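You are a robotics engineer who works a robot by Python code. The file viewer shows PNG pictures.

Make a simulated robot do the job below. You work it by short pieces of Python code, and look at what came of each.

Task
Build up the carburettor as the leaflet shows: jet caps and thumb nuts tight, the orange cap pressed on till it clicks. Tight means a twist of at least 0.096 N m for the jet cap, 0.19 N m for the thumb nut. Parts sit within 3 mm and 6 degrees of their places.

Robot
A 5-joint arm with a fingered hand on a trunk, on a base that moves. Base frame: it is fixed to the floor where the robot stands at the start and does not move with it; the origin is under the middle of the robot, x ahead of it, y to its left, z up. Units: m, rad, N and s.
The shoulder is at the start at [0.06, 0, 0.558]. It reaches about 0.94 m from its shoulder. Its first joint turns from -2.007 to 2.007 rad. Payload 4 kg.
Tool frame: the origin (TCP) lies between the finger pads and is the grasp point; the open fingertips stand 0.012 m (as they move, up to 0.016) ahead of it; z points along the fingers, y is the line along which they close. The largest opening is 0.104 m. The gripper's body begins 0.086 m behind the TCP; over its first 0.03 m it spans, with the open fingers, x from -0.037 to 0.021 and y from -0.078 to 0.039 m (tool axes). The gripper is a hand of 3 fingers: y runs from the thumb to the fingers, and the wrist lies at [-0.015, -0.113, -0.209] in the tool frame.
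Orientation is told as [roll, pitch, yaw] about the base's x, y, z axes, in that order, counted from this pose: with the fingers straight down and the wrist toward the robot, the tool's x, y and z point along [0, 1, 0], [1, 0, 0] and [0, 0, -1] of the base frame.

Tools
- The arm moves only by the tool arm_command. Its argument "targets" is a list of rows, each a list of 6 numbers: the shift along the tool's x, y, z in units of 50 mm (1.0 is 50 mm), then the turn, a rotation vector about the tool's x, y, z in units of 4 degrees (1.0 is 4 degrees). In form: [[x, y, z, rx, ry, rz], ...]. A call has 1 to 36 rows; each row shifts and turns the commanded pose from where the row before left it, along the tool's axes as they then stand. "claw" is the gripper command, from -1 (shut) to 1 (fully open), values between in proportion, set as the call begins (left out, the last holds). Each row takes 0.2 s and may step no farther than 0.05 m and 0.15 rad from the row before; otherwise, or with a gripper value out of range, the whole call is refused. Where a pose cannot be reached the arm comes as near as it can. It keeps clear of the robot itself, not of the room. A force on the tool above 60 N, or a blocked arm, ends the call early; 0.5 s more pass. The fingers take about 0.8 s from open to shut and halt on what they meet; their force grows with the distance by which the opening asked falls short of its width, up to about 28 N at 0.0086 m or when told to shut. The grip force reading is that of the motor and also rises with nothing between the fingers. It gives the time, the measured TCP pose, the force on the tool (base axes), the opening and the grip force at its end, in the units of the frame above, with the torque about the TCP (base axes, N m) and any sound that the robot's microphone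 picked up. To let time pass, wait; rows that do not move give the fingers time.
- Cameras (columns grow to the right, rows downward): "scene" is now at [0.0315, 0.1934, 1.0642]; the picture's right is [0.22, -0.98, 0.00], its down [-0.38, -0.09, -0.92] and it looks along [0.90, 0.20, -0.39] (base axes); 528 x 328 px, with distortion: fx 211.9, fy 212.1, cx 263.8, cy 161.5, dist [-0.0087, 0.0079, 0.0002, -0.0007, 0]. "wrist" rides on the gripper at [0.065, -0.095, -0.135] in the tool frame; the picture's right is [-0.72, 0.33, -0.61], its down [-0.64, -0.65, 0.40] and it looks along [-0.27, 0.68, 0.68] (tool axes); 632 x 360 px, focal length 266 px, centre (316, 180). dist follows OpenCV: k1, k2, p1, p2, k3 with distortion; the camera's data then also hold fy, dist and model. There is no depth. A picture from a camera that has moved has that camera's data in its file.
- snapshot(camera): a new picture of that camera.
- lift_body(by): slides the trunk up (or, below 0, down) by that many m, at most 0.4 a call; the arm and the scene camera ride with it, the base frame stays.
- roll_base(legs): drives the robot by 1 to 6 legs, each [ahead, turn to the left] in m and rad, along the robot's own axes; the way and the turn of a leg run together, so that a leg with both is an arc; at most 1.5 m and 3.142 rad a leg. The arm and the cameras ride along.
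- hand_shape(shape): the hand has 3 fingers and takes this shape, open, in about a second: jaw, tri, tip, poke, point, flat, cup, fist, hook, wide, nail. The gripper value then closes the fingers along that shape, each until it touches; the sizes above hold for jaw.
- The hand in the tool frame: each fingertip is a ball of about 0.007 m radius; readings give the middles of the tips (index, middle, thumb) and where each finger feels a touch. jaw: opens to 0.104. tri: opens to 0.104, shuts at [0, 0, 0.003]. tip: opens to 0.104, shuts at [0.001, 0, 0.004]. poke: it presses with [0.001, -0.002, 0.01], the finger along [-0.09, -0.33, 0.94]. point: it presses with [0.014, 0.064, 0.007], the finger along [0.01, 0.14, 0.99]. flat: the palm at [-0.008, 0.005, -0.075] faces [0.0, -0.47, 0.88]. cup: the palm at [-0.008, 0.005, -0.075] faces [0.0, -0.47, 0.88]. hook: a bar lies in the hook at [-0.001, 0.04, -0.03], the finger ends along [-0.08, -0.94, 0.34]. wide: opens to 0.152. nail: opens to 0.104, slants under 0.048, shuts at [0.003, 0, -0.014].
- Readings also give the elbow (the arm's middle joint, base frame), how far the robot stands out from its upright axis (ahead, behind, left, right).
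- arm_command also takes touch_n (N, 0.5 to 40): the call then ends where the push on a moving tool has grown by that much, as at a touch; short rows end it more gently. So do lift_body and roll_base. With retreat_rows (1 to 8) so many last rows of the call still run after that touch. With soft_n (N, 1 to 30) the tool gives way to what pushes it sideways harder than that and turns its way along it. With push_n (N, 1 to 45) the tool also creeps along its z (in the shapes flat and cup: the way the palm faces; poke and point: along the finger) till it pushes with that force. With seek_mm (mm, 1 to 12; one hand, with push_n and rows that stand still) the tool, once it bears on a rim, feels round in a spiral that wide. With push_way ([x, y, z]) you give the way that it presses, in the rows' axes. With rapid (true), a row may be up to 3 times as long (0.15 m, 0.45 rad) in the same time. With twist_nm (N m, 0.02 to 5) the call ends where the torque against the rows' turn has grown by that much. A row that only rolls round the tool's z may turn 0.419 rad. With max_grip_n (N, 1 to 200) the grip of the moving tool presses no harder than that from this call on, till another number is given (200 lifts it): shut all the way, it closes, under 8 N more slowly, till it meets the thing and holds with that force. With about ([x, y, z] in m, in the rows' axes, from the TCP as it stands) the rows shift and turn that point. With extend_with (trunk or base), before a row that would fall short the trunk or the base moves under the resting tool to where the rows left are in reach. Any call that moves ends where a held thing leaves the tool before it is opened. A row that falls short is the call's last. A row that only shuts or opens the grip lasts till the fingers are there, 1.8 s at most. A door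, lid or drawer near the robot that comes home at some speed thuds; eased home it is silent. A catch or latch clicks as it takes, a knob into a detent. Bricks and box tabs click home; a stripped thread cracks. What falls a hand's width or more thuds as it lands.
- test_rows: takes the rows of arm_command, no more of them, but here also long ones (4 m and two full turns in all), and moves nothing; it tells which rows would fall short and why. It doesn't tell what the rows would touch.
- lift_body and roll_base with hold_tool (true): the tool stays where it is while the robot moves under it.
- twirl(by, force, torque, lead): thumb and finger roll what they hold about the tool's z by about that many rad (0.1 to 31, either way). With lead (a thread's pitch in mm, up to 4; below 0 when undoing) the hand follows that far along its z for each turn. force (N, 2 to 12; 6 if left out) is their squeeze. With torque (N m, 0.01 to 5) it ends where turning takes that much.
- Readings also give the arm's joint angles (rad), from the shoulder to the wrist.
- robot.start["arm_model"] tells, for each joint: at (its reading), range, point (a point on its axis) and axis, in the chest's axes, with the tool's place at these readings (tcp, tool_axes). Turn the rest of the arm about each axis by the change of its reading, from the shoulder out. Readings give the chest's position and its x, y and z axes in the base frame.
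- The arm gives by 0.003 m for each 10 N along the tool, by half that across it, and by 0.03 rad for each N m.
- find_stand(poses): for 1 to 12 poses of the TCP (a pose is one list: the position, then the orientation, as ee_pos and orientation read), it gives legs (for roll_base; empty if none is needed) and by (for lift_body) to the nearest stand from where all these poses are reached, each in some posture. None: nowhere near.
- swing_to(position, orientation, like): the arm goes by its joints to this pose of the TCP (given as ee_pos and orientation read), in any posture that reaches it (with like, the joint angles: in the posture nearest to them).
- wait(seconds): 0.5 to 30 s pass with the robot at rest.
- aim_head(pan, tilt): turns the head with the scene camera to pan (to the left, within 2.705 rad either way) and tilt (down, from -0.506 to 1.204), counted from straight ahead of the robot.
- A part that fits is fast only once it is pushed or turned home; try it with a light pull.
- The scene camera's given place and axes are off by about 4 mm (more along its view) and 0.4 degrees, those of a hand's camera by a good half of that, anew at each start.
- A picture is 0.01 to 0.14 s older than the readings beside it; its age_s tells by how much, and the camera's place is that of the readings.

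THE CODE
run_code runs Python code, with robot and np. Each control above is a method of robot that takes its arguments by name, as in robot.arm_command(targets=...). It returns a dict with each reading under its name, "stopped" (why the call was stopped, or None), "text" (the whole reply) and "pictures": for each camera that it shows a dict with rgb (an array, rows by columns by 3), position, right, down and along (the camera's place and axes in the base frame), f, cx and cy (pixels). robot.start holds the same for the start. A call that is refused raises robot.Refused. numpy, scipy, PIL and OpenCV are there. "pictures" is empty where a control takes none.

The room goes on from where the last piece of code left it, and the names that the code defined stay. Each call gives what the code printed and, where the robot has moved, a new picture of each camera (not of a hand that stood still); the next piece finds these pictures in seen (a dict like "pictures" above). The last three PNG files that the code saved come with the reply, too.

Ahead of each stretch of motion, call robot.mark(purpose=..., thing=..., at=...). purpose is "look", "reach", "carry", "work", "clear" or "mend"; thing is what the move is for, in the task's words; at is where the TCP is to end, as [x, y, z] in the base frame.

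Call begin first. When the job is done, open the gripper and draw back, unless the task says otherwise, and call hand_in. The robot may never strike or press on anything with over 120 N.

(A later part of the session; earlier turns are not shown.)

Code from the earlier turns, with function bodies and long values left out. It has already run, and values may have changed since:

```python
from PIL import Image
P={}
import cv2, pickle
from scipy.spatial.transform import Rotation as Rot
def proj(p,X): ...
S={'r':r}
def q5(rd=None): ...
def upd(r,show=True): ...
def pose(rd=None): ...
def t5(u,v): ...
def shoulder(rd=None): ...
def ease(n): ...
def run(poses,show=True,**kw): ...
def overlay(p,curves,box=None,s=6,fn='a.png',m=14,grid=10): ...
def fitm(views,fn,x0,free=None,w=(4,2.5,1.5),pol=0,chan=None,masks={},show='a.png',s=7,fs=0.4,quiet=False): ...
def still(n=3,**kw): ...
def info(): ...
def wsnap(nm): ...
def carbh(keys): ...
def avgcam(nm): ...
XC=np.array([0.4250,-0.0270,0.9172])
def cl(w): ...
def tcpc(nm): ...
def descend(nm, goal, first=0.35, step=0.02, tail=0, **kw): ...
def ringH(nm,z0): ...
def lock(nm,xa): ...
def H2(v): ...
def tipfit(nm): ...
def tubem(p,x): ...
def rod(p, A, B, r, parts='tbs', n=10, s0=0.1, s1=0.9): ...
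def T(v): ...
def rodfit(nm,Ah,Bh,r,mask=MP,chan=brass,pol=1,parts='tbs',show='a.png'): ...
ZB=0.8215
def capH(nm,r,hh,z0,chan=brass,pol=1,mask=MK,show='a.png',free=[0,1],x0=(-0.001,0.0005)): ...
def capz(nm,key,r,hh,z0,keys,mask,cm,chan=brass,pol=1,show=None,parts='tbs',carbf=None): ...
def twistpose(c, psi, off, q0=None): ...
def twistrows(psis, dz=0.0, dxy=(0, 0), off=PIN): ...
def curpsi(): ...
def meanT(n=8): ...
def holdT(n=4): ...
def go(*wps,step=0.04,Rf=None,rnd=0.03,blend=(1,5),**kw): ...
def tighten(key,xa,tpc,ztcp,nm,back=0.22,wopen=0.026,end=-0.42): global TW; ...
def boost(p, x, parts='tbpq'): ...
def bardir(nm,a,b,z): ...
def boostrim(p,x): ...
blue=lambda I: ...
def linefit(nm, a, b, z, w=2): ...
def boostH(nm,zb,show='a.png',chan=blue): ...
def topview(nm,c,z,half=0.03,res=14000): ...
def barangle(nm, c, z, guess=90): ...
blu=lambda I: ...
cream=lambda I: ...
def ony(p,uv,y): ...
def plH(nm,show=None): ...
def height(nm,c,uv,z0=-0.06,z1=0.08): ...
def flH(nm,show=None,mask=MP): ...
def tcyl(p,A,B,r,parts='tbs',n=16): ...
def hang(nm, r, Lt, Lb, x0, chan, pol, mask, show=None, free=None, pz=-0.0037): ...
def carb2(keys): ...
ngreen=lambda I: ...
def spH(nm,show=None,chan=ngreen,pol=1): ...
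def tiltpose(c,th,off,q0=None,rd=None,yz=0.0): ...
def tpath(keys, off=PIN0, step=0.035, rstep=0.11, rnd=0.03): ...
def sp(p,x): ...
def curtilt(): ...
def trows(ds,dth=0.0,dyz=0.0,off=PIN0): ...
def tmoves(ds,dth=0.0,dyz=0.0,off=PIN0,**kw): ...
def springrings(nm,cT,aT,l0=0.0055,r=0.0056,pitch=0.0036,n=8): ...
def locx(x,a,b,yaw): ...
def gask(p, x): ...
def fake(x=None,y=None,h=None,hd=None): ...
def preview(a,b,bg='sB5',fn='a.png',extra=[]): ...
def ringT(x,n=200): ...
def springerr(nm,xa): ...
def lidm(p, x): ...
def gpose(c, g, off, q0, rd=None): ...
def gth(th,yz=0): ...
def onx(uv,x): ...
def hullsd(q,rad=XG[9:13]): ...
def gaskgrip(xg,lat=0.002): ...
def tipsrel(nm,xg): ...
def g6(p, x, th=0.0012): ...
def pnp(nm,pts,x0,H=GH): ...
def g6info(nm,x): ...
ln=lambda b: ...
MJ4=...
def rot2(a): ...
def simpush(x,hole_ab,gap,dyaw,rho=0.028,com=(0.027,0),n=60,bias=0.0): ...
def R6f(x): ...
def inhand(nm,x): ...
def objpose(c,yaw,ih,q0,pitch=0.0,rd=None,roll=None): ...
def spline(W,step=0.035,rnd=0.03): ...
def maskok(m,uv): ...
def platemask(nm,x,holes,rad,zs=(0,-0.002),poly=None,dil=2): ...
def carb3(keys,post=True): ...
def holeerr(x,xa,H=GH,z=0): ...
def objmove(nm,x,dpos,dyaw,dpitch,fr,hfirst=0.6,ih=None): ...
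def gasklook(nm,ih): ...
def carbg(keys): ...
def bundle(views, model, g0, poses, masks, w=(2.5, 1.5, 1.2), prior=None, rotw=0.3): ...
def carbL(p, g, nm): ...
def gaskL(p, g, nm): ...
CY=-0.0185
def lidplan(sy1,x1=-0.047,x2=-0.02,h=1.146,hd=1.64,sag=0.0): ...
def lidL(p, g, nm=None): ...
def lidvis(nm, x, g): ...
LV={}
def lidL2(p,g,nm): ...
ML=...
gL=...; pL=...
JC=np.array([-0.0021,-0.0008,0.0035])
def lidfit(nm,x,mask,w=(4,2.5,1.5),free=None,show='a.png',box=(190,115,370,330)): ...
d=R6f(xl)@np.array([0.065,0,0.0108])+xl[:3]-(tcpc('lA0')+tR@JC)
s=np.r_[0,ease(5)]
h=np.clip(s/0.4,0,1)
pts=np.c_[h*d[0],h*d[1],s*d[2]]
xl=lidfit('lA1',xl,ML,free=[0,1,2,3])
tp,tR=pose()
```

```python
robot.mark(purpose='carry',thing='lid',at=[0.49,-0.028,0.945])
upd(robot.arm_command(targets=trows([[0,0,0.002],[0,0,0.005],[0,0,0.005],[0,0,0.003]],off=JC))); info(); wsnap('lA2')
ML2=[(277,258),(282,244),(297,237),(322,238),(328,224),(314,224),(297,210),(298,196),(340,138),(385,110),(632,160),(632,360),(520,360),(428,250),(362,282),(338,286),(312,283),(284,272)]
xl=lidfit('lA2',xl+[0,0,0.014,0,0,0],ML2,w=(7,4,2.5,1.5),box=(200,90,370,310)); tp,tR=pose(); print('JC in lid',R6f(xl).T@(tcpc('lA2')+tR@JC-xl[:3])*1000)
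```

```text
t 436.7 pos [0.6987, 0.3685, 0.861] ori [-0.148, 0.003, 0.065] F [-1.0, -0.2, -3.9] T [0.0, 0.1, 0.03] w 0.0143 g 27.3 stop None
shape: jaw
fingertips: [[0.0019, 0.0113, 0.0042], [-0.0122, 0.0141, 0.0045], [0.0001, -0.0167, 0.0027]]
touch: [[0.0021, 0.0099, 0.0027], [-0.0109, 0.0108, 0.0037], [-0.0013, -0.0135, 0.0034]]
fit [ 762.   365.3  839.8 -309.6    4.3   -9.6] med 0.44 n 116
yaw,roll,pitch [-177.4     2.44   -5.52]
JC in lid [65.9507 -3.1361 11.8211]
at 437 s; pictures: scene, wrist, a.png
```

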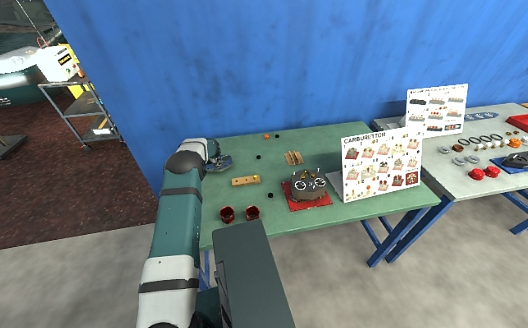

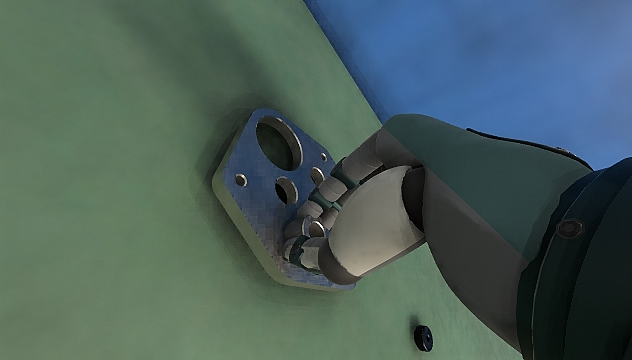

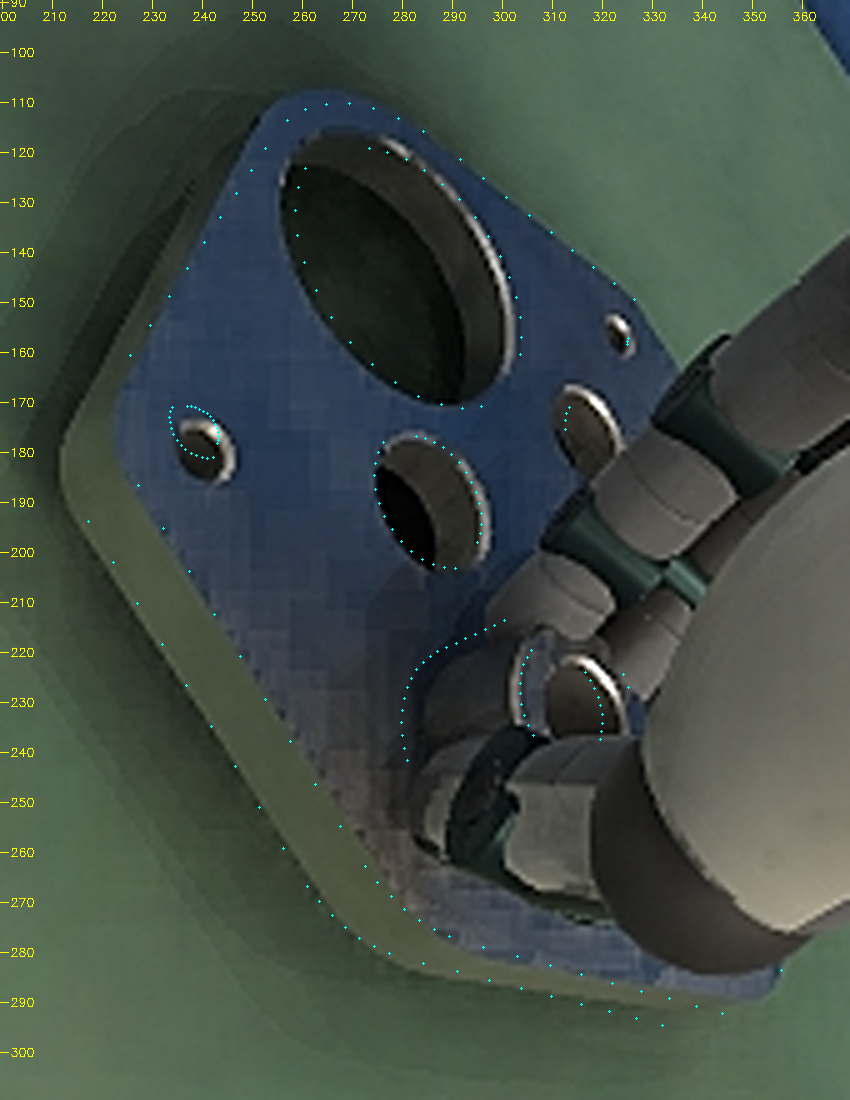

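```python
x=pnp('lA2',{'sR':(240.5,179.5),'jR':(286.3,189.8),'bR':(279,143.5),'sF':(323.5,156.5),'pu':(317.3,176)},xl)
x=lidfit('lA2',x,ML2,w=(5,3,2,1.5),box=(200,90,370,310)); xl=x
def lidinfo(nm,x):
    R=R6f(x); tpc=tcpc(nm); tp,tR=pose(P[nm]['rd']); rd=P[nm]['rd']
    for t in rd['fingertips']:
        v=R.T@(tpc+tR@np.array(t)-x[:3])*1000; print('tip in lid',v.round(1),'r',np.hypot(v[0]-65,v[1]).round(1),'ang',np.degrees(np.arctan2(v[1],v[0]-65)).round(0))
    print({k:round((R@np.r_[q,-0.012]+x[:3])[2],4) for k,q in {'left':(0,.078),'front':(-.047,0),'back':(.093,0),'right':(0,-.078)}.items()})
lidinfo('lA2',xl)
```

```text
0.4952696083759065
fit [ 760.4  368.9  840.5 -301.1   -1.2  -11.9] med 0.15 n 213
yaw,roll,pitch [-172.52   -0.68   -6.84]
tip in lid [52.1 -8.5  9.7] r 15.5 ang -147.0
tip in lid [50.4  5.6 11.9] r 15.6 ang 159.0
tip in lid [80.1 -8.8  8.2] r 17.5 ang -30.0
{'left': np.float64(0.8277), 'front': np.float64(0.823), 'back': np.float64(0.8397), 'right': np.float64(0.8295)}
at 437 s; pictures: a.png
```

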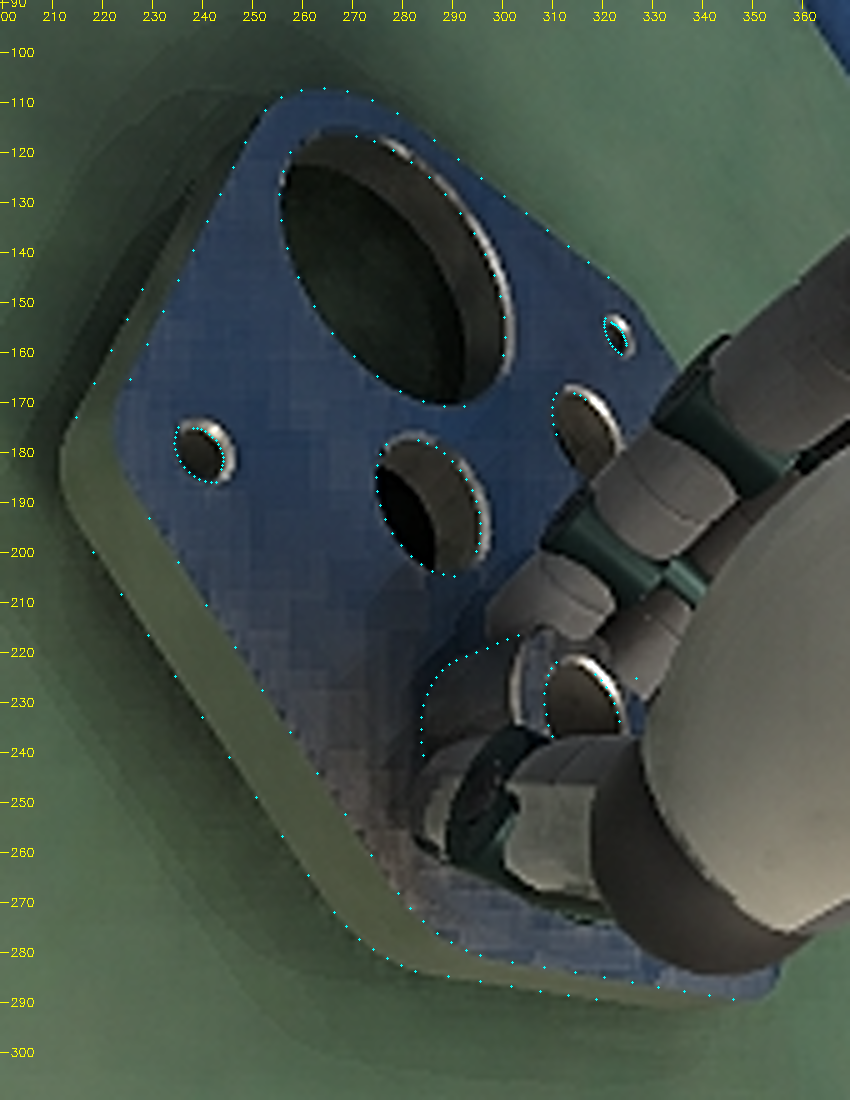

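```python
upd(robot.wait(seconds=2)); info(); wsnap('lA3')
xl=lidfit('lA3',xl,ML2,w=(6,3,2,1.5),box=(200,90,370,310)); lidinfo('lA3',xl)
```

```text
t 438.7 pos [0.6974, 0.3697, 0.8614] ori [-0.15, -0.002, 0.063] F [0.0, 0.7, -2.8] T [0.06, -0.06, -0.05] w 0.0106 g 27.9 stop None
mean force: [-0.01, 0.02, -3.25]
shape: jaw
fingertips: [[0.0064, 0.0058, 0.0025], [-0.0102, 0.0161, 0.0048], [-0.0015, -0.0166, 0.002]]
touch: [[0.0023, 0.0059, 0.0083], [-0.0101, 0.0128, 0.0048], [-0.0033, -0.012, 0.0033]]
fit [ 759.2  370.9  839.7 -294.     4.1  -13.5] med 0.14 n 219
yaw,roll,pitch [-168.47    2.38   -7.75]
tip in lid [ 56.7 -15.8  11.7] r 17.9 ang -118.0
tip in lid [48.9  2.3 12.3] r 16.3 ang 172.0
tip in lid [ 79.9 -11.3  10. ] r 18.7 ang -37.0
{'left': np.float64(0.831), 'front': np.float64(0.8214), 'back': np.float64(0.8403), 'right': np.float64(0.8246)}
at 439 s; pictures: scene, wrist, a.png
```

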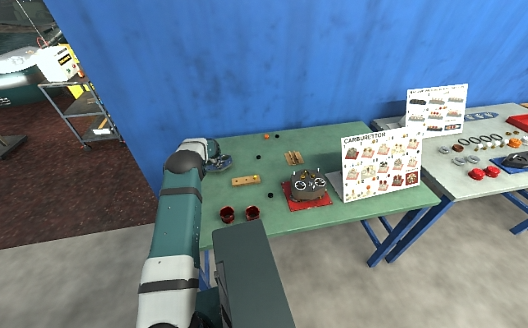

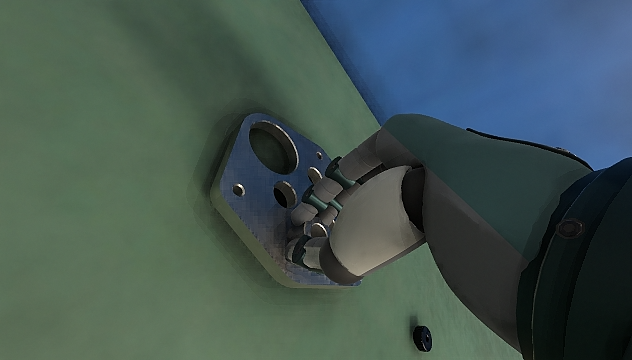

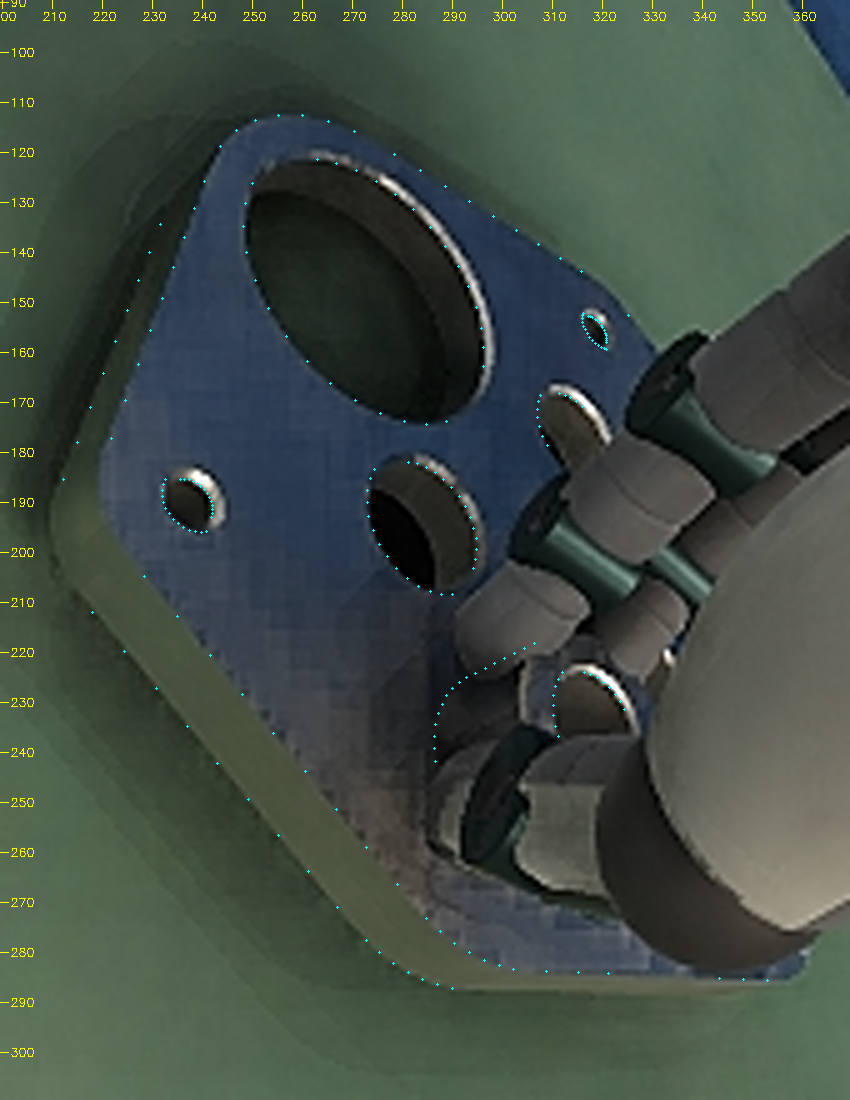

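```python
tp,tR=pose(); robot.mark(purpose='mend',thing='lid',at=(tp-[0,0,0.015]).tolist())
tmoves([[0,0,-0.004],[0,0,-0.006],[0,0,-0.004],[0,0,-0.0012]],off=JC,max_grip_n=14); info()
still(2,claw=cl(0.05)); info(); wsnap('lA4')
xl=lidfit('lA4',np.array([0.760,0.369,0.8325,-0.298,0,0]),ML,w=(12,8,5),free=[0,1,3],show=None)
xl=lidfit('lA4',xl,ML,w=(4,2,1.5),box=(200,90,370,310)); lidinfo('lA4',xl)
```

```text
t 439.8 pos [0.698, 0.3683, 0.853] ori [-0.151, 0.0, 0.064] F [-0.4, 0.4, -0.1] T [-0.03, 0.01, -0.02] w 0.0001 g 5.4 stop stopped in row 4: the held thing left the tool; the commanded pose is now the measured one
shape: jaw
fingertips: [[0.0061, 0.004, 0.0036], [-0.0116, 0.0041, 0.0038], [-0.0011, -0.0081, 0.0034]]
stopped in row 4: the held thing left the tool; the commanded pose is now the measured one
t 441.2 pos [0.6982, 0.3684, 0.853] ori [-0.151, 0.0, 0.064] F [0.2, 0.5, -0.4] T [-0.03, 0.03, 0.01] w 0.0483 g 0.0 stop None
mean force: [0.08, -0.1, -0.13]
shape: jaw
fingertips: [[0.0058, 0.0323, 0.0048], [-0.0112, 0.0316, 0.0037], [-0.0005, -0.0326, 0.003]]
fit [ 755.8  362.7  832.5 -303.2    0.     0. ] med 2.43 n 169
yaw,roll,pitch [-173.75    0.      0.  ]
fit [ 756.3  360.3  831.8 -307.4    6.4    0.9] med 0.47 n 106
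yaw,roll,pitch [-176.12    3.66    0.54]
tip in lid [ 25.2 -15.9  17.4] r 42.8 ang -158.0
tip in lid [26.  1. 20.] r 39.0 ang 179.0
tip in lid [ 90.1 -10.   20.4] r 27.0 ang -22.0
{'left': np.float64(0.8248), 'front': np.float64(0.8203), 'back': np.float64(0.819), 'right': np.float64(0.8149)}
at 441 s; pictures: scene, wrist, a.png
```

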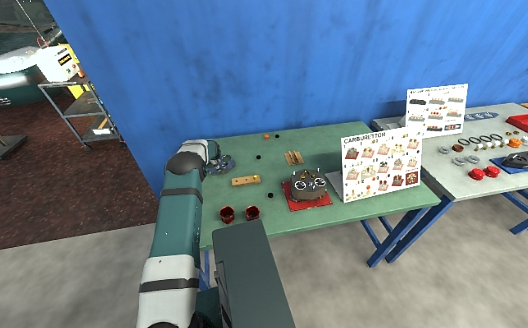

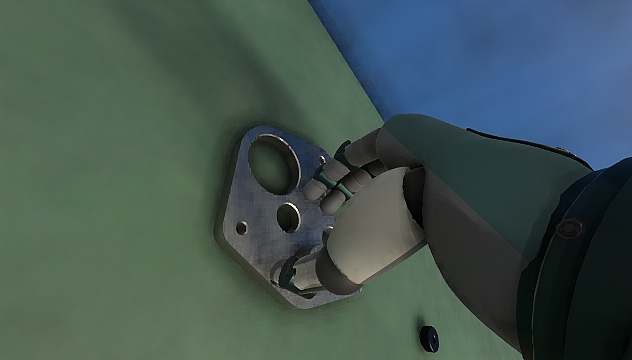

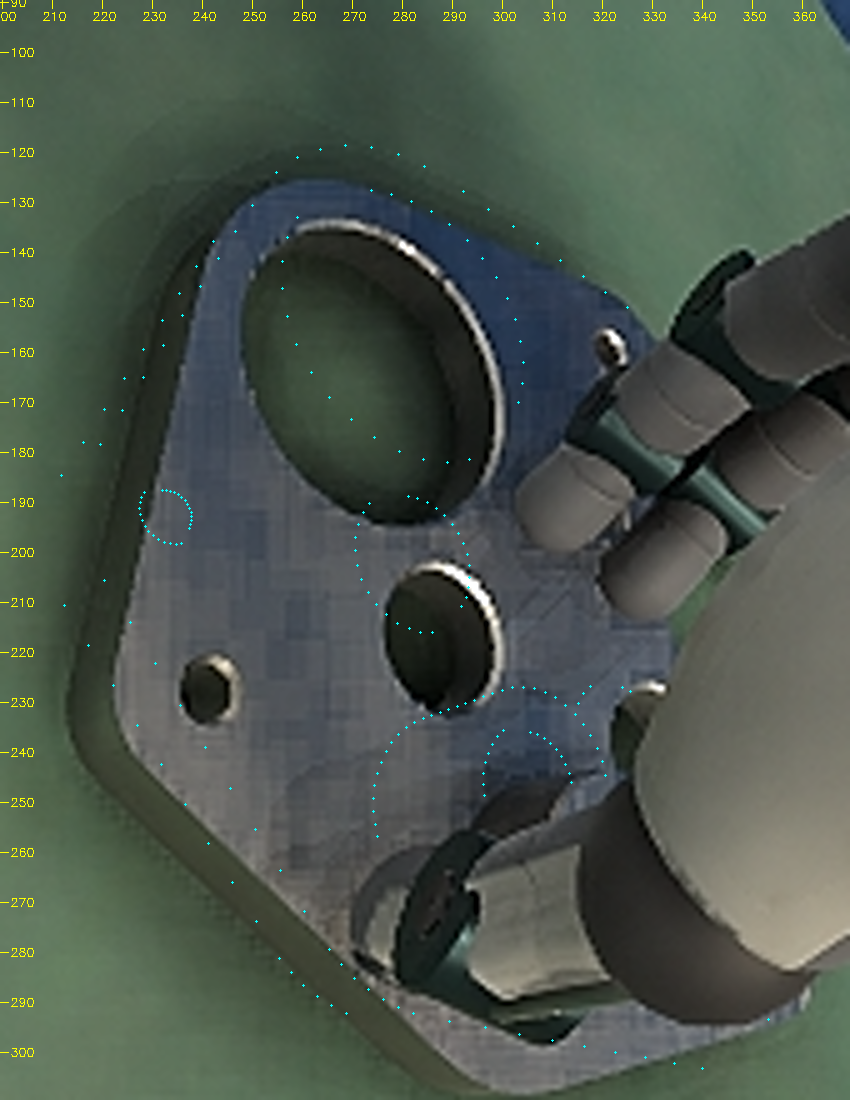

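```python
x=pnp('lA4',{'sR':(241.3,227.5),'jR':(288.3,217.3),'bR':(274,164),'sF':(321.7,158.7)},np.array([0.756,0.36,0.8325,-0.275,0,0]))
x[4:]=0; xl=lidfit('lA4',x,MJ4,w=(5,3,2,1.5),free=[0,1,2,3],box=(200,90,370,320)); lidinfo('lA4',xl); print('boss',locx(xl,0.065,0,xl[3]*10))
```

```text
0.6220474270717773
fit [ 751.4  362.9  833.8 -278.1    0.     0. ] med 0.14 n 178
yaw,roll,pitch [-159.32    0.      0.  ]
tip in lid [ 15.8 -19.4  14.2] r 52.9 ang -159.0
tip in lid [21.3 -3.6 17.8] r 43.9 ang -175.0
tip in lid [ 79.6 -32.6  16.9] r 35.7 ang -66.0
{'left': np.float64(0.8218), 'front': np.float64(0.8218), 'back': np.float64(0.8218), 'right': np.float64(0.8218)}
boss [0.6906 0.34  ]
at 441 s; pictures: a.png
```

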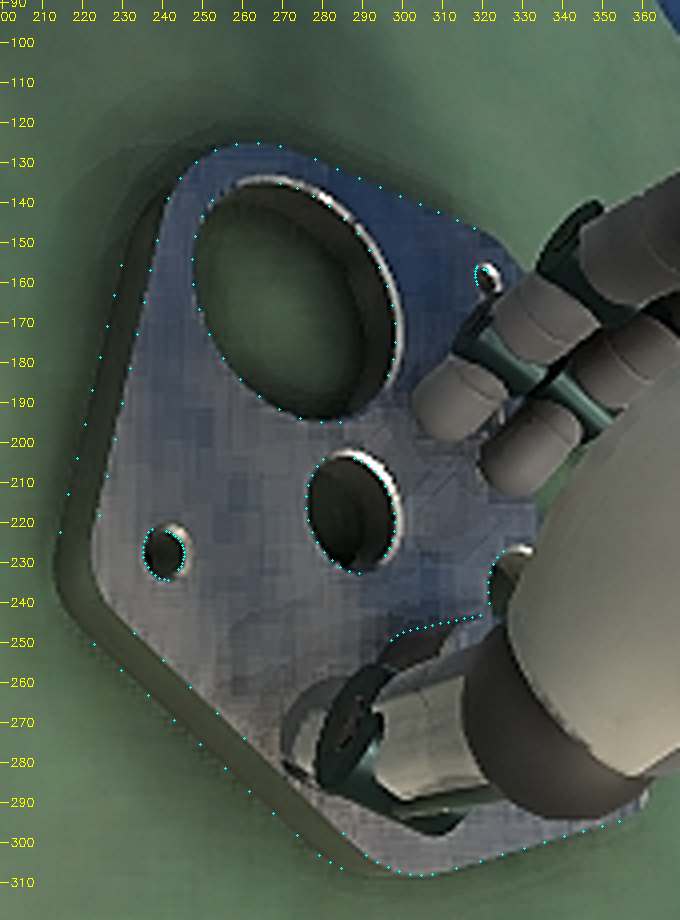

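```python
from scipy.optimize import brentq
XL2=xl.copy(); LY=XL2[3]*10
ch=np.array(S['r']['chest position']); hd=np.arctan2(S['r']['chest axes'][0][1],S['r']['chest axes'][0][0]); print(ch,hd)
def along(t,h=None): return fake(ch[0]+t*np.cos(hd),ch[1]+t*np.sin(hd),h or ch[2],hd)
GO=np.array([0,0,0.0033]); gcen=np.r_[locx(XL2,0.049,0,LY),ZB+0.008]
def wrap(a): return (a+np.pi)%(2*np.pi)-np.pi
def plan2(thd):
    th=np.radians(thd); f=lambda t: tiltpose(gcen,th,GO,[1.5,1.1,1.0,0.3,-0.2],rd=along(t))
    t1=brentq(lambda t: wrap(np.arctan2(f(t)[1][1,1],f(t)[1][0,1])-LY-np.pi),-0.4,0.05); a,b,q,e=f(t1)
    Rg=b.T@Rot.from_euler('z',LY).as_matrix(); pg=GO+Rg@np.array([-0.049,0,0.004])
    g=lambda t,dz=0.04: objpose(XC+[0,0,0.0135+dz],CY,(pg,Rg),[1.7,0.8,1.2,1.8,2.9],rd=along(t))
    t2=brentq(lambda t: g(t)[4][0],-0.5,-0.2)
    print(thd,'t1',round(t1,4),q.round(2),round(e*1000,2),'t2',round(t2,4),shoulder(along(t2)).round(3),[(g(t2,dz)[2].round(2),round(g(t2,dz)[3]*1000,1)) for dz in (0,0.06)])
    return t1,t2
for thd in (-7.5,-9,-11,-13): plan2(thd)
```

```text
[-0.0391  0.4007  1.1459] 1.6283306756574853
-7.5 t1 -0.2628 [ 1.44  1.21  1.02  0.25 -0.22] 0.0 t2 -0.3871 [-0.02   0.074  1.146] [(array([1.82, 0.98, 1.18, 1.64, 2.93]), np.float64(0.0)), (array([1.82, 0.89, 1.16, 1.75, 2.93]), np.float64(0.0))]
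-9 t1 -0.2362 [ 1.47  1.2   1.05  0.23 -0.26] 0.0 t2 -0.3714 [-0.021  0.09   1.146] [(array([1.85, 1.  , 1.15, 1.66, 2.88]), np.float64(0.0)), (array([1.85, 0.91, 1.13, 1.77, 2.88]), np.float64(0.0))]
-11 t1 -0.2018 [ 1.52  1.19  1.08  0.21 -0.31] 0.0 t2 -0.3505 [-0.022  0.111  1.146] [(array([1.89, 1.02, 1.09, 1.69, 2.83]), np.float64(0.0)), (array([1.89, 0.94, 1.08, 1.8 , 2.83]), np.float64(0.0))]
Traceback (most recent call last):
  File "code183", line 15, in <module>
    for thd in (-7.5,-9,-11,-13): plan2(thd)
                                  ~~~~~^^^^^
  File "code183", line 12, in plan2
    t2=brentq(lambda t: g(t)[4][0],-0.5,-0.2)
ValueError: f(a) and f(b) must have different signs
at 441 s; pictures: none, as the robot has not moved
```

```python
t1,t2=plan2(-8.5)
robot.mark(purpose='mend',thing='lid',at=(gcen+[0,0,0.003]).tolist())
tmoves([[0,0,0.008],[0,0,0.016],[0,0,0.016],[0,0,0.01]],off=JC,claw=1,max_grip_n=200)
upd(robot.hand_shape(shape='tip')); info()
upd(robot.roll_base(legs=[[t1,0]])); print(S['r']['chest position'],S['r']['chest axes'][0])
ch=np.array(S['r']['chest position']); hd=np.arctan2(S['r']['chest axes'][0][1],S['r']['chest axes'][0][0])
f=lambda th: tiltpose(gcen,th,GO,[1.5,1.1,1.0,0.3,-0.2],yz=0.01)
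THL=brentq(lambda th: wrap(np.arctan2(f(th)[1][1,1],f(th)[1][0,1])-LY-np.pi),-0.3,0); print(np.degrees(THL))
tp,tR=pose(); c0=tp+tR@GO; th0,yz0=curtilt()
cs=spline([c0,np.r_[gcen[:2],c0[2]+0.005],gcen+[0,0,0.034]],step=0.04,rnd=0.025); q=q5(); ps=[]
for i,c in enumerate(cs):
    f_=min(1,(i+1)/5); a,b,q,e=tiltpose(c,th0+f_*(THL-th0),GO,q,yz=yz0+f_*(0.01-yz0)); assert e<1e-4; ps.append((a,b))
run(ps,claw=cl(0.097)); info(); wsnap('lB0')
Image.fromarray(cv2.resize(P['lB0']['rgb'],None,fx=2,fy=2,interpolation=cv2.INTER_CUBIC)).save('a.png')
```

```text
-8.5 t1 -0.245 [ 1.46  1.2   1.04  0.24 -0.24] 0.0 t2 -0.3766 [-0.021  0.085  1.146] [(array([1.84, 0.99, 1.16, 1.66, 2.9 ]), np.float64(0.0)), (array([1.84, 0.9 , 1.14, 1.76, 2.9 ]), np.float64(0.0))]
t 442.5 pos [0.6983, 0.3687, 0.9018] ori [-0.151, 0.0, 0.064] F [-0.6, 0.1, 0.4] T [0.01, 0.0, -0.01] w 0.1008 g 0.0 stop None
t 443.4 pos [0.6983, 0.3687, 0.9019] ori [-0.151, 0.0, 0.064] F [-0.3, -0.6, -0.2] T [-0.01, -0.01, 0.01] w 0.0979 g 0.1 stop None
shape: tip
fingertips: [[-0.0001, 0.0579, 0.0019], [-0.0087, -0.0032, -0.0441], [0.0005, -0.0603, 0.0024]]
t 445.0 pos [0.7116, 0.1207, 0.9025] ori [-0.147, -0.001, 0.063] F [-0.1, -0.6, 0.0] T [0.05, 0.0, -0.01] w 0.0979 g 0.0 stop None
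[-0.0259, 0.1511, 1.1447] [-0.0564, 0.9984, 0.002]
-8.257845014141433
t 447.1 pos [0.7077, 0.3473, 0.8657] ori [-0.147, -0.006, 0.363] F [-0.5, -0.1, 0.7] T [-0.01, -0.02, 0.02] w 0.0948 g 0.0 stop None
   err [ 2.3044  1.2394 -1.0656] [-0.0041  0.0027  0.002 ]
shape: tip
fingertips: [[-0.0007, 0.055, 0.0027], [-0.0096, -0.0043, -0.0472], [-0.0009, -0.0567, 0.0034]]
at 447 s; pictures: scene, wrist, a.png
```

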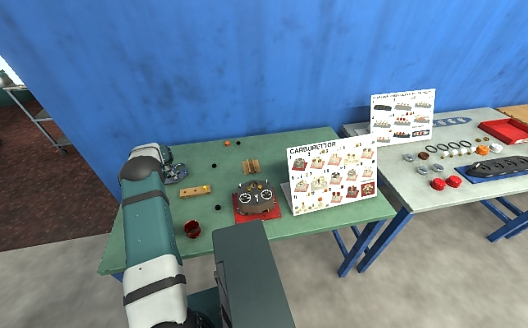

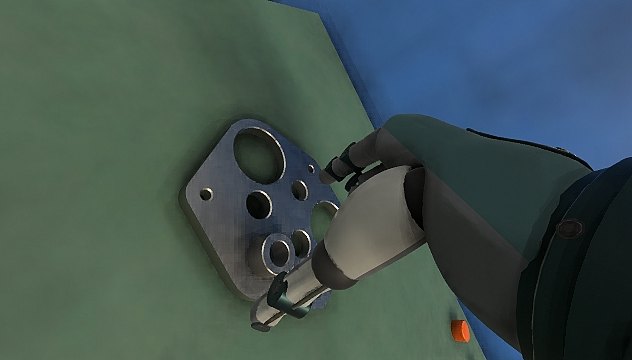

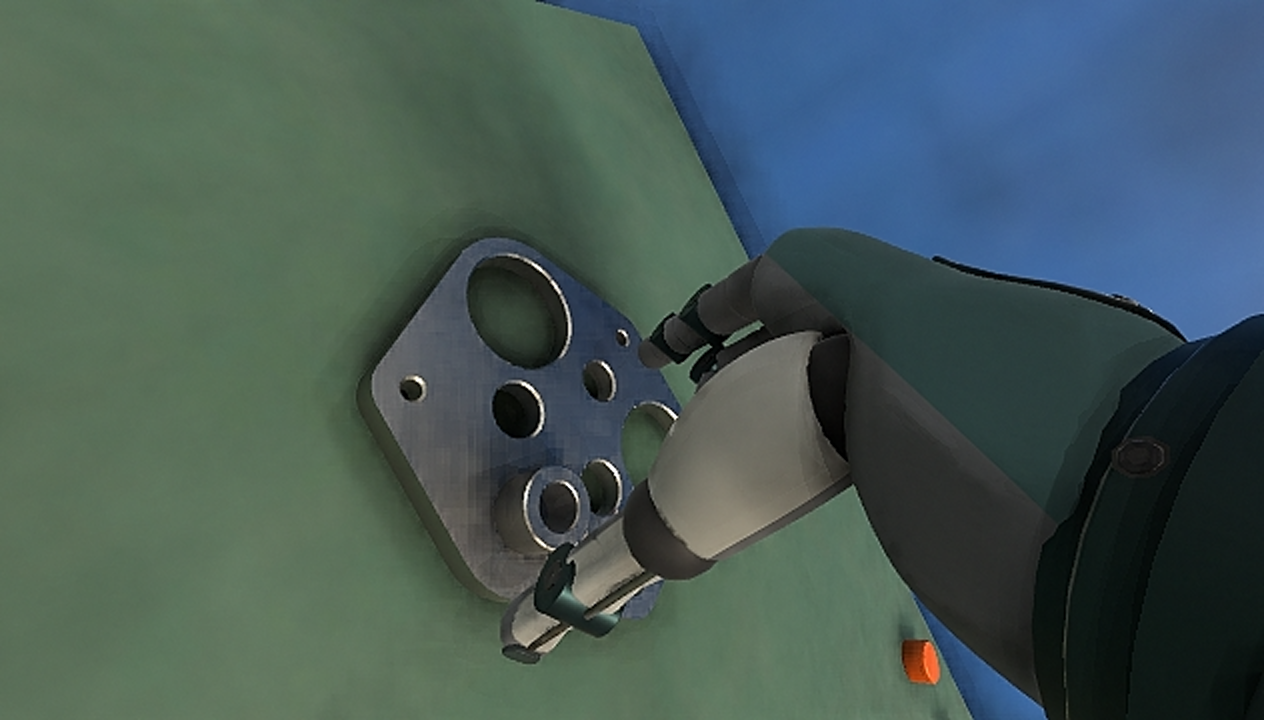

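```python
MT2=[(248,322),(252,302),(266,290),(272,270),(310,252),(324,232),(340,194),(326,188),(316,176),(324,155),(345,138),(385,110),(632,160),(632,360),(520,360),(428,245),(356,284),(334,292),(312,322),(286,322),(270,336),(250,332)]
xl=lidfit('lB0',XL2,MT2,w=(5,3,2,1.5),free=[0,1,2,3],show=None); lidinfo('lB0',xl)
def tipsl(nm,x):
    R=R6f(x); tpc=tcpc(nm); tp,tR=pose(P[nm]['rd']); return [R.T@(tpc+tR@np.array(P[nm]['rd']['fingertips'][i])-x[:3]) for i in (0,2)]
ti,tt=tipsl('lB0',xl)
dl=np.array([-0.004-(ti[0]+0.0018),-(ti[1]+tt[1])/2,0.0105-ti[2]]); d=R6f(xl)@dl; print(d*1000,'line angle',np.degrees((tt[1]-ti[1])/(tt[0]-ti[0])))
s=np.r_[0,ease(4)]; h=np.clip(s/0.5,0,1); pts=np.c_[h*d[0],h*d[1],s*d[2]]
tmoves(list(np.diff(pts,axis=0)),dth=(tt[1]-ti[1])/(tt[0]-ti[0])*-0.75,dyz=(tt[2]-ti[2])/0.11,off=GO,claw=cl(0.0935),touch_n=3); info(); wsnap('lB1')
xl=lidfit('lB1',xl,MT2,w=(5,3,2,1.5),free=[0,1,2,3],box=(190,90,370,340)); lidinfo('lB1',xl)
```

```text
fit [ 751.6  363.8  832.4 -277.9    0.     0. ] med 0.16 n 298
yaw,roll,pitch [-159.23    0.      0.  ]
tip in lid [-7.7  0.4 31.1] r 72.7 ang 180.0
tip in lid [51.9  1.9 81.4] r 13.2 ang 172.0
tip in lid [104.    0.7  29.8] r 39.0 ang 1.0
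{'left': np.float64(0.8204), 'front': np.float64(0.8204), 'back': np.float64(0.8204), 'right': np.float64(0.8204)}
[ -1.9565  -0.1649 -20.6268] line angle 0.17969589238291794
t 448.5 pos [0.7041, 0.3468, 0.846] ori [-0.148, 0.003, 0.367] F [0.1, 1.2, 0.0] T [-0.01, 0.0, -0.03] w 0.0894 g 0.2 stop None
shape: tip
fingertips: [[-0.0001, 0.0542, 0.0032], [-0.0096, -0.0043, -0.0472], [-0.0002, -0.0551, 0.0028]]
fit [ 750.7  363.2  833.7 -278.5    0.     0. ] med 0.17 n 222
yaw,roll,pitch [-159.56    0.      0.  ]
tip in lid [-4.8 -1.1  9.1] r 69.8 ang -179.0
tip in lid [53.5  1.5 60.5] r 11.6 ang 173.0
tip in lid [104.5   0.1   9.8] r 39.5 ang 0.0
{'left': np.float64(0.8217), 'front': np.float64(0.8217), 'back': np.float64(0.8217), 'right': np.float64(0.8217)}
at 449 s; pictures: scene, wrist, a.png
```

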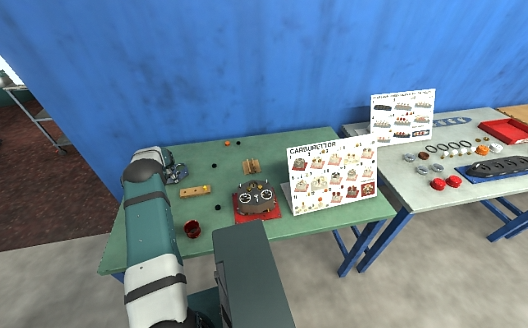

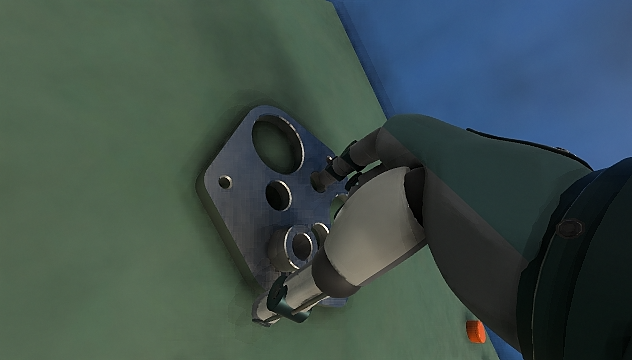

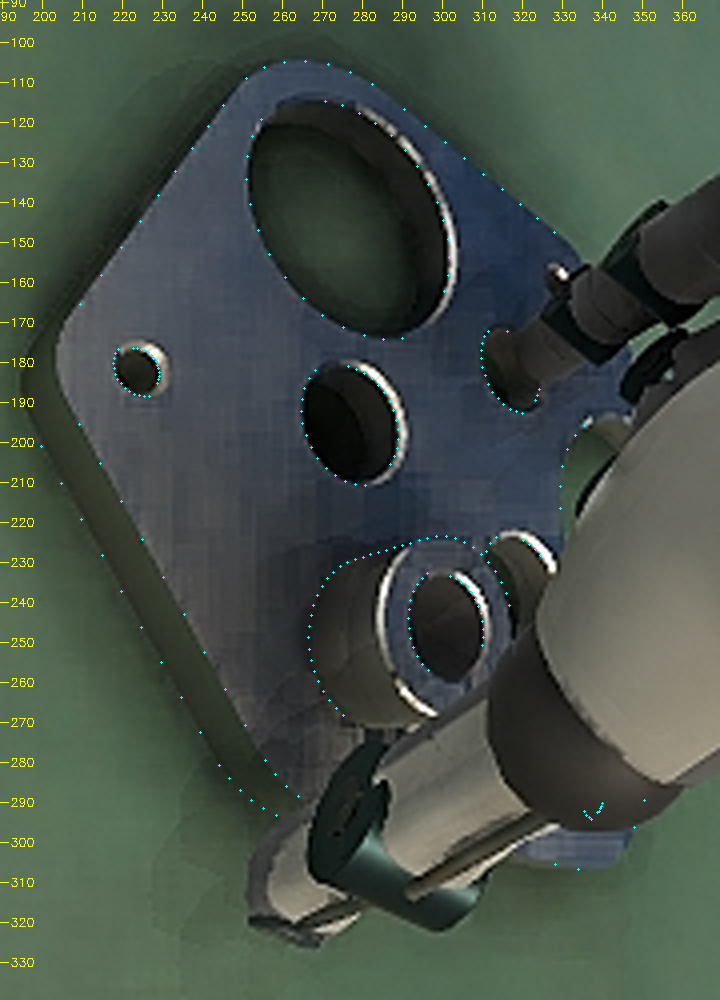

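```python
dl=np.array([0.0,0.0008,-0.0136]); d=R6f(xl)@dl
tmoves([[d[0],d[1],-0.002],[0,0,-0.004],[0,0,-0.004],[0,0,-0.002],[0,0,-0.0016]],dth=-0.005,off=GO,touch_n=3); info(); wsnap('lB2')
xl=lidfit('lB2',xl,MT2,w=(5,3,2,1.5),free=[0,1,2,3],box=(190,80,370,340)); lidinfo('lB2',xl)
```

```text
t 450.0 pos [0.7048, 0.3455, 0.8317] ori [-0.154, 0.002, 0.371] F [-0.6, 0.2, -0.3] T [0.0, 0.01, 0.02] w 0.0894 g 0.0 stop None
shape: tip
fingertips: [[-0.0001, 0.0542, 0.0032], [-0.0096, -0.0043, -0.0472], [-0.0002, -0.0551, 0.0028]]
fit [ 751.7  363.   833.2 -278.3    0.     0. ] med 0.18 n 178
yaw,roll,pitch [-159.44    0.      0.  ]
tip in lid [-4.7 -0.6 -4. ] r 69.7 ang -180.0
tip in lid [53.7  1.8 47.4] r 11.4 ang 171.0
tip in lid [104.6   0.8  -3.3] r 39.6 ang 1.0
{'left': np.float64(0.8212), 'front': np.float64(0.8212), 'back': np.float64(0.8212), 'right': np.float64(0.8212)}
at 450 s; pictures: scene, wrist, a.png
```

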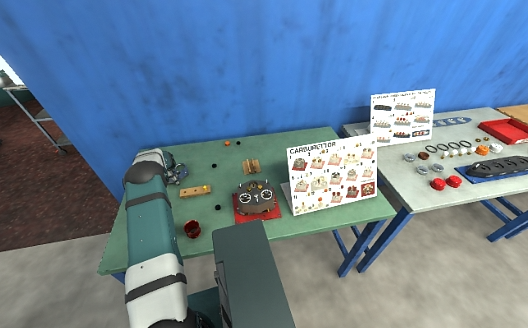

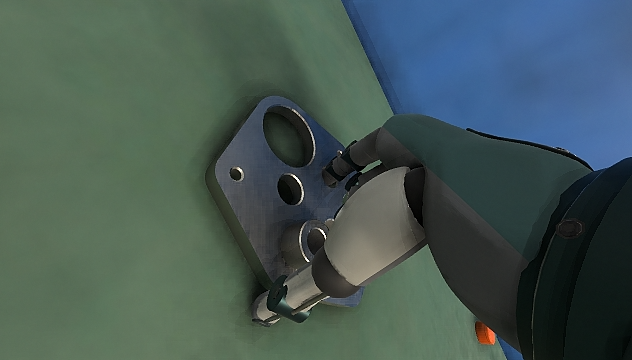

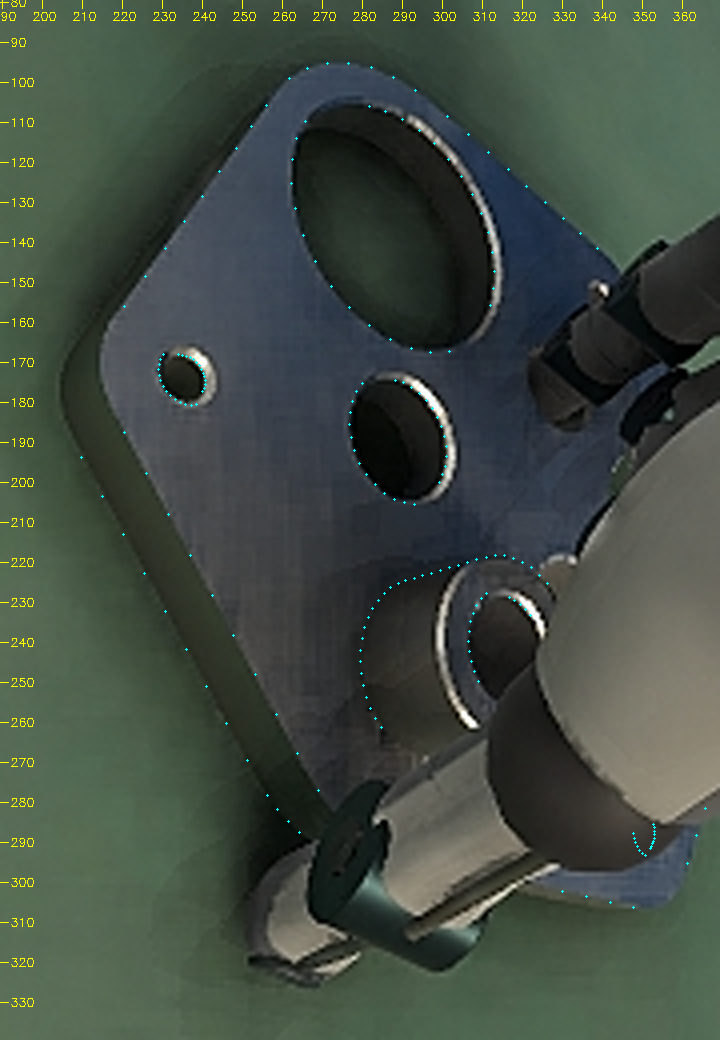

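```python
d=R6f(xl)@np.array([-0.001,0,-0.0003])
upd(robot.arm_command(targets=trows([d],off=GO)+[[0]*6]*5,claw=-1,max_grip_n=13)); info(); wsnap('lB3')
MT3=[(252,312),(256,294),(268,284),(274,268),(310,254),(324,236),(340,194),(324,190),(316,176),(324,155),(345,138),(385,110),(632,160),(632,360),(520,360),(428,245),(356,290),(334,300),(310,324),(286,318),(270,324),(254,320)]
xl=lidfit('lB3',xl,MT3,w=(5,3,2,1.5),box=(190,80,370,340)); lidinfo('lB3',xl)
```

```text
t 451.7 pos [0.7051, 0.3458, 0.8318] ori [-0.154, 0.002, 0.371] F [0.6, 0.5, 0.0] T [0.0, 0.04, 0.05] w 0.0819 g 13.2 stop None
mean force: [0.39, 0.41, 0.2]
shape: tip
fingertips: [[0.0008, 0.0479, 0.004], [-0.0077, -0.0033, -0.0565], [0.0, -0.0489, 0.0024]]
touch: [[-0.0003, 0.0437, 0.0028], -, [-0.0001, -0.0435, 0.0019]]
fit [ 751.8  363.2  833.7 -278.3    0.4    0.1] med 0.13 n 173
yaw,roll,pitch [-159.48    0.22    0.07]
tip in lid [ 1.4 -1.3 -5.3] r 63.6 ang -179.0
tip in lid [52.4 -1.3 55.9] r 12.6 ang -174.0
tip in lid [98.2  0.5 -3.3] r 33.2 ang 1.0
{'left': np.float64(0.8221), 'front': np.float64(0.8218), 'back': np.float64(0.8216), 'right': np.float64(0.8214)}
at 452 s; pictures: scene, wrist, a.png
```

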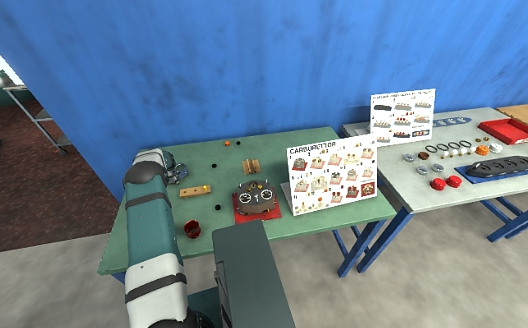

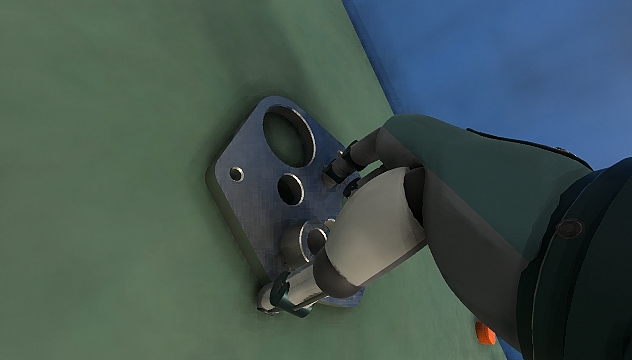

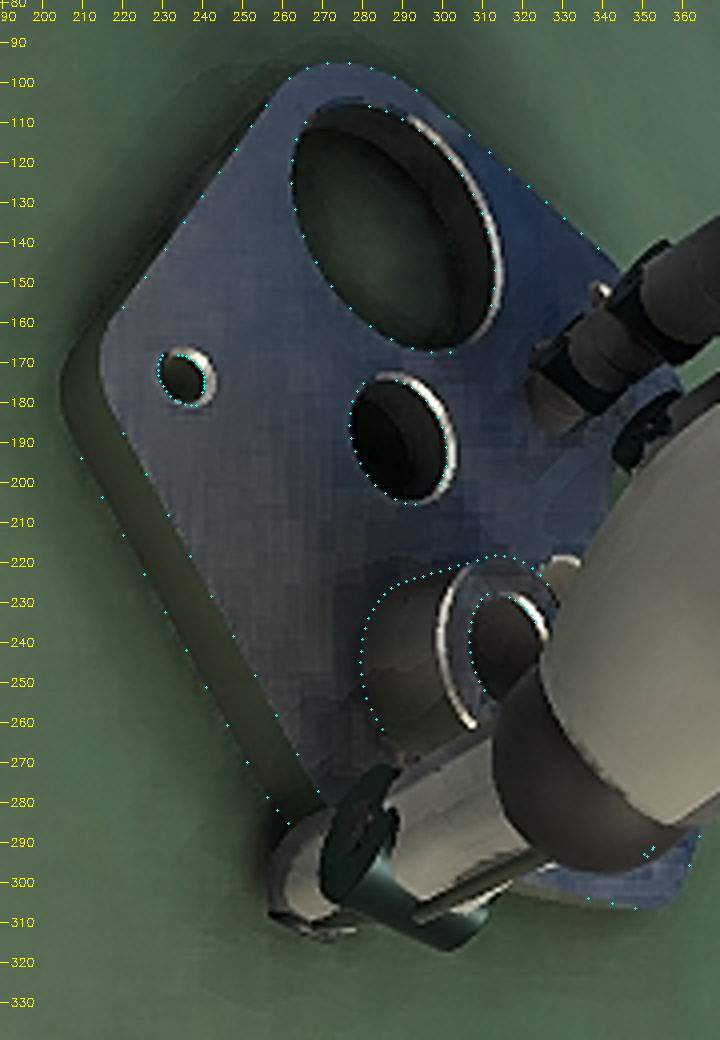

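```python
robot.mark(purpose='carry',thing='lid',at=[0.474,-0.028,0.94])
upd(robot.arm_command(targets=trows([[0,0,0.002],[0,0,0.004],[0,0,0.004],[0,0,0.002]],off=GO))); info(); wsnap('lB4')
xl=lidfit('lB4',xl+[0,0,0.011,0,0,0],MT3,w=(7,4,2,1.5),show=None); lidinfo('lB4',xl)
upd(robot.wait(seconds=1.5)); info(); wsnap('lB5')
xl=lidfit('lB5',xl,MT3,w=(7,4,2,1.5),box=(190,80,370,340)); lidinfo('lB5',xl)
```

```text
t 452.8 pos [0.7057, 0.3466, 0.8449] ori [-0.152, 0.007, 0.371] F [0.7, 1.0, -4.3] T [-0.01, 0.09, 0.0] w 0.0819 g 13.5 stop None
shape: tip
fingertips: [[0.0008, 0.0479, 0.004], [-0.0089, -0.0016, -0.0593], [0.0, -0.0489, 0.0024]]
touch: [[-0.0006, 0.044, 0.0031], -, [-0.0003, -0.0436, 0.002]]
fit [ 751.6  364.3  845.2 -278.     0.7   -0.6] med 0.15 n 174
yaw,roll,pitch [-159.28    0.4    -0.36]
tip in lid [ 1.7 -0.9 -4.8] r 63.3 ang -179.0
tip in lid [51.2 -0.  59.3] r 13.8 ang -180.0
tip in lid [98.5  0.6 -3. ] r 33.5 ang 1.0
{'left': np.float64(0.8338), 'front': np.float64(0.8329), 'back': np.float64(0.8338), 'right': np.float64(0.8327)}
t 454.3 pos [0.7054, 0.3476, 0.8434] ori [-0.152, 0.007, 0.371] F [-0.2, -0.5, -4.1] T [-0.03, 0.11, -0.01] w 0.0819 g 13.1 stop None
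mean force: [-0.01, -0.26, -4.07]
shape: tip
fingertips: [[0.0008, 0.0479, 0.004], [-0.0089, -0.0016, -0.0593], [0.0, -0.0489, 0.0024]]
touch: [[0.0001, 0.0434, 0.0037], -, [-0.0002, -0.0442, 0.0018]]
fit [ 751.9  364.7  843.7 -278.1    0.7   -0.7] med 0.15 n 179
yaw,roll,pitch [-159.32    0.43   -0.41]
tip in lid [ 1.6 -1.1 -4.7] r 63.4 ang -179.0
tip in lid [51.1 -0.2 59.3] r 13.9 ang -179.0
tip in lid [98.4  0.4 -3. ] r 33.4 ang 1.0
{'left': np.float64(0.8323), 'front': np.float64(0.8313), 'back': np.float64(0.8323), 'right': np.float64(0.8311)}
at 454 s; pictures: scene, wrist, a.png
```

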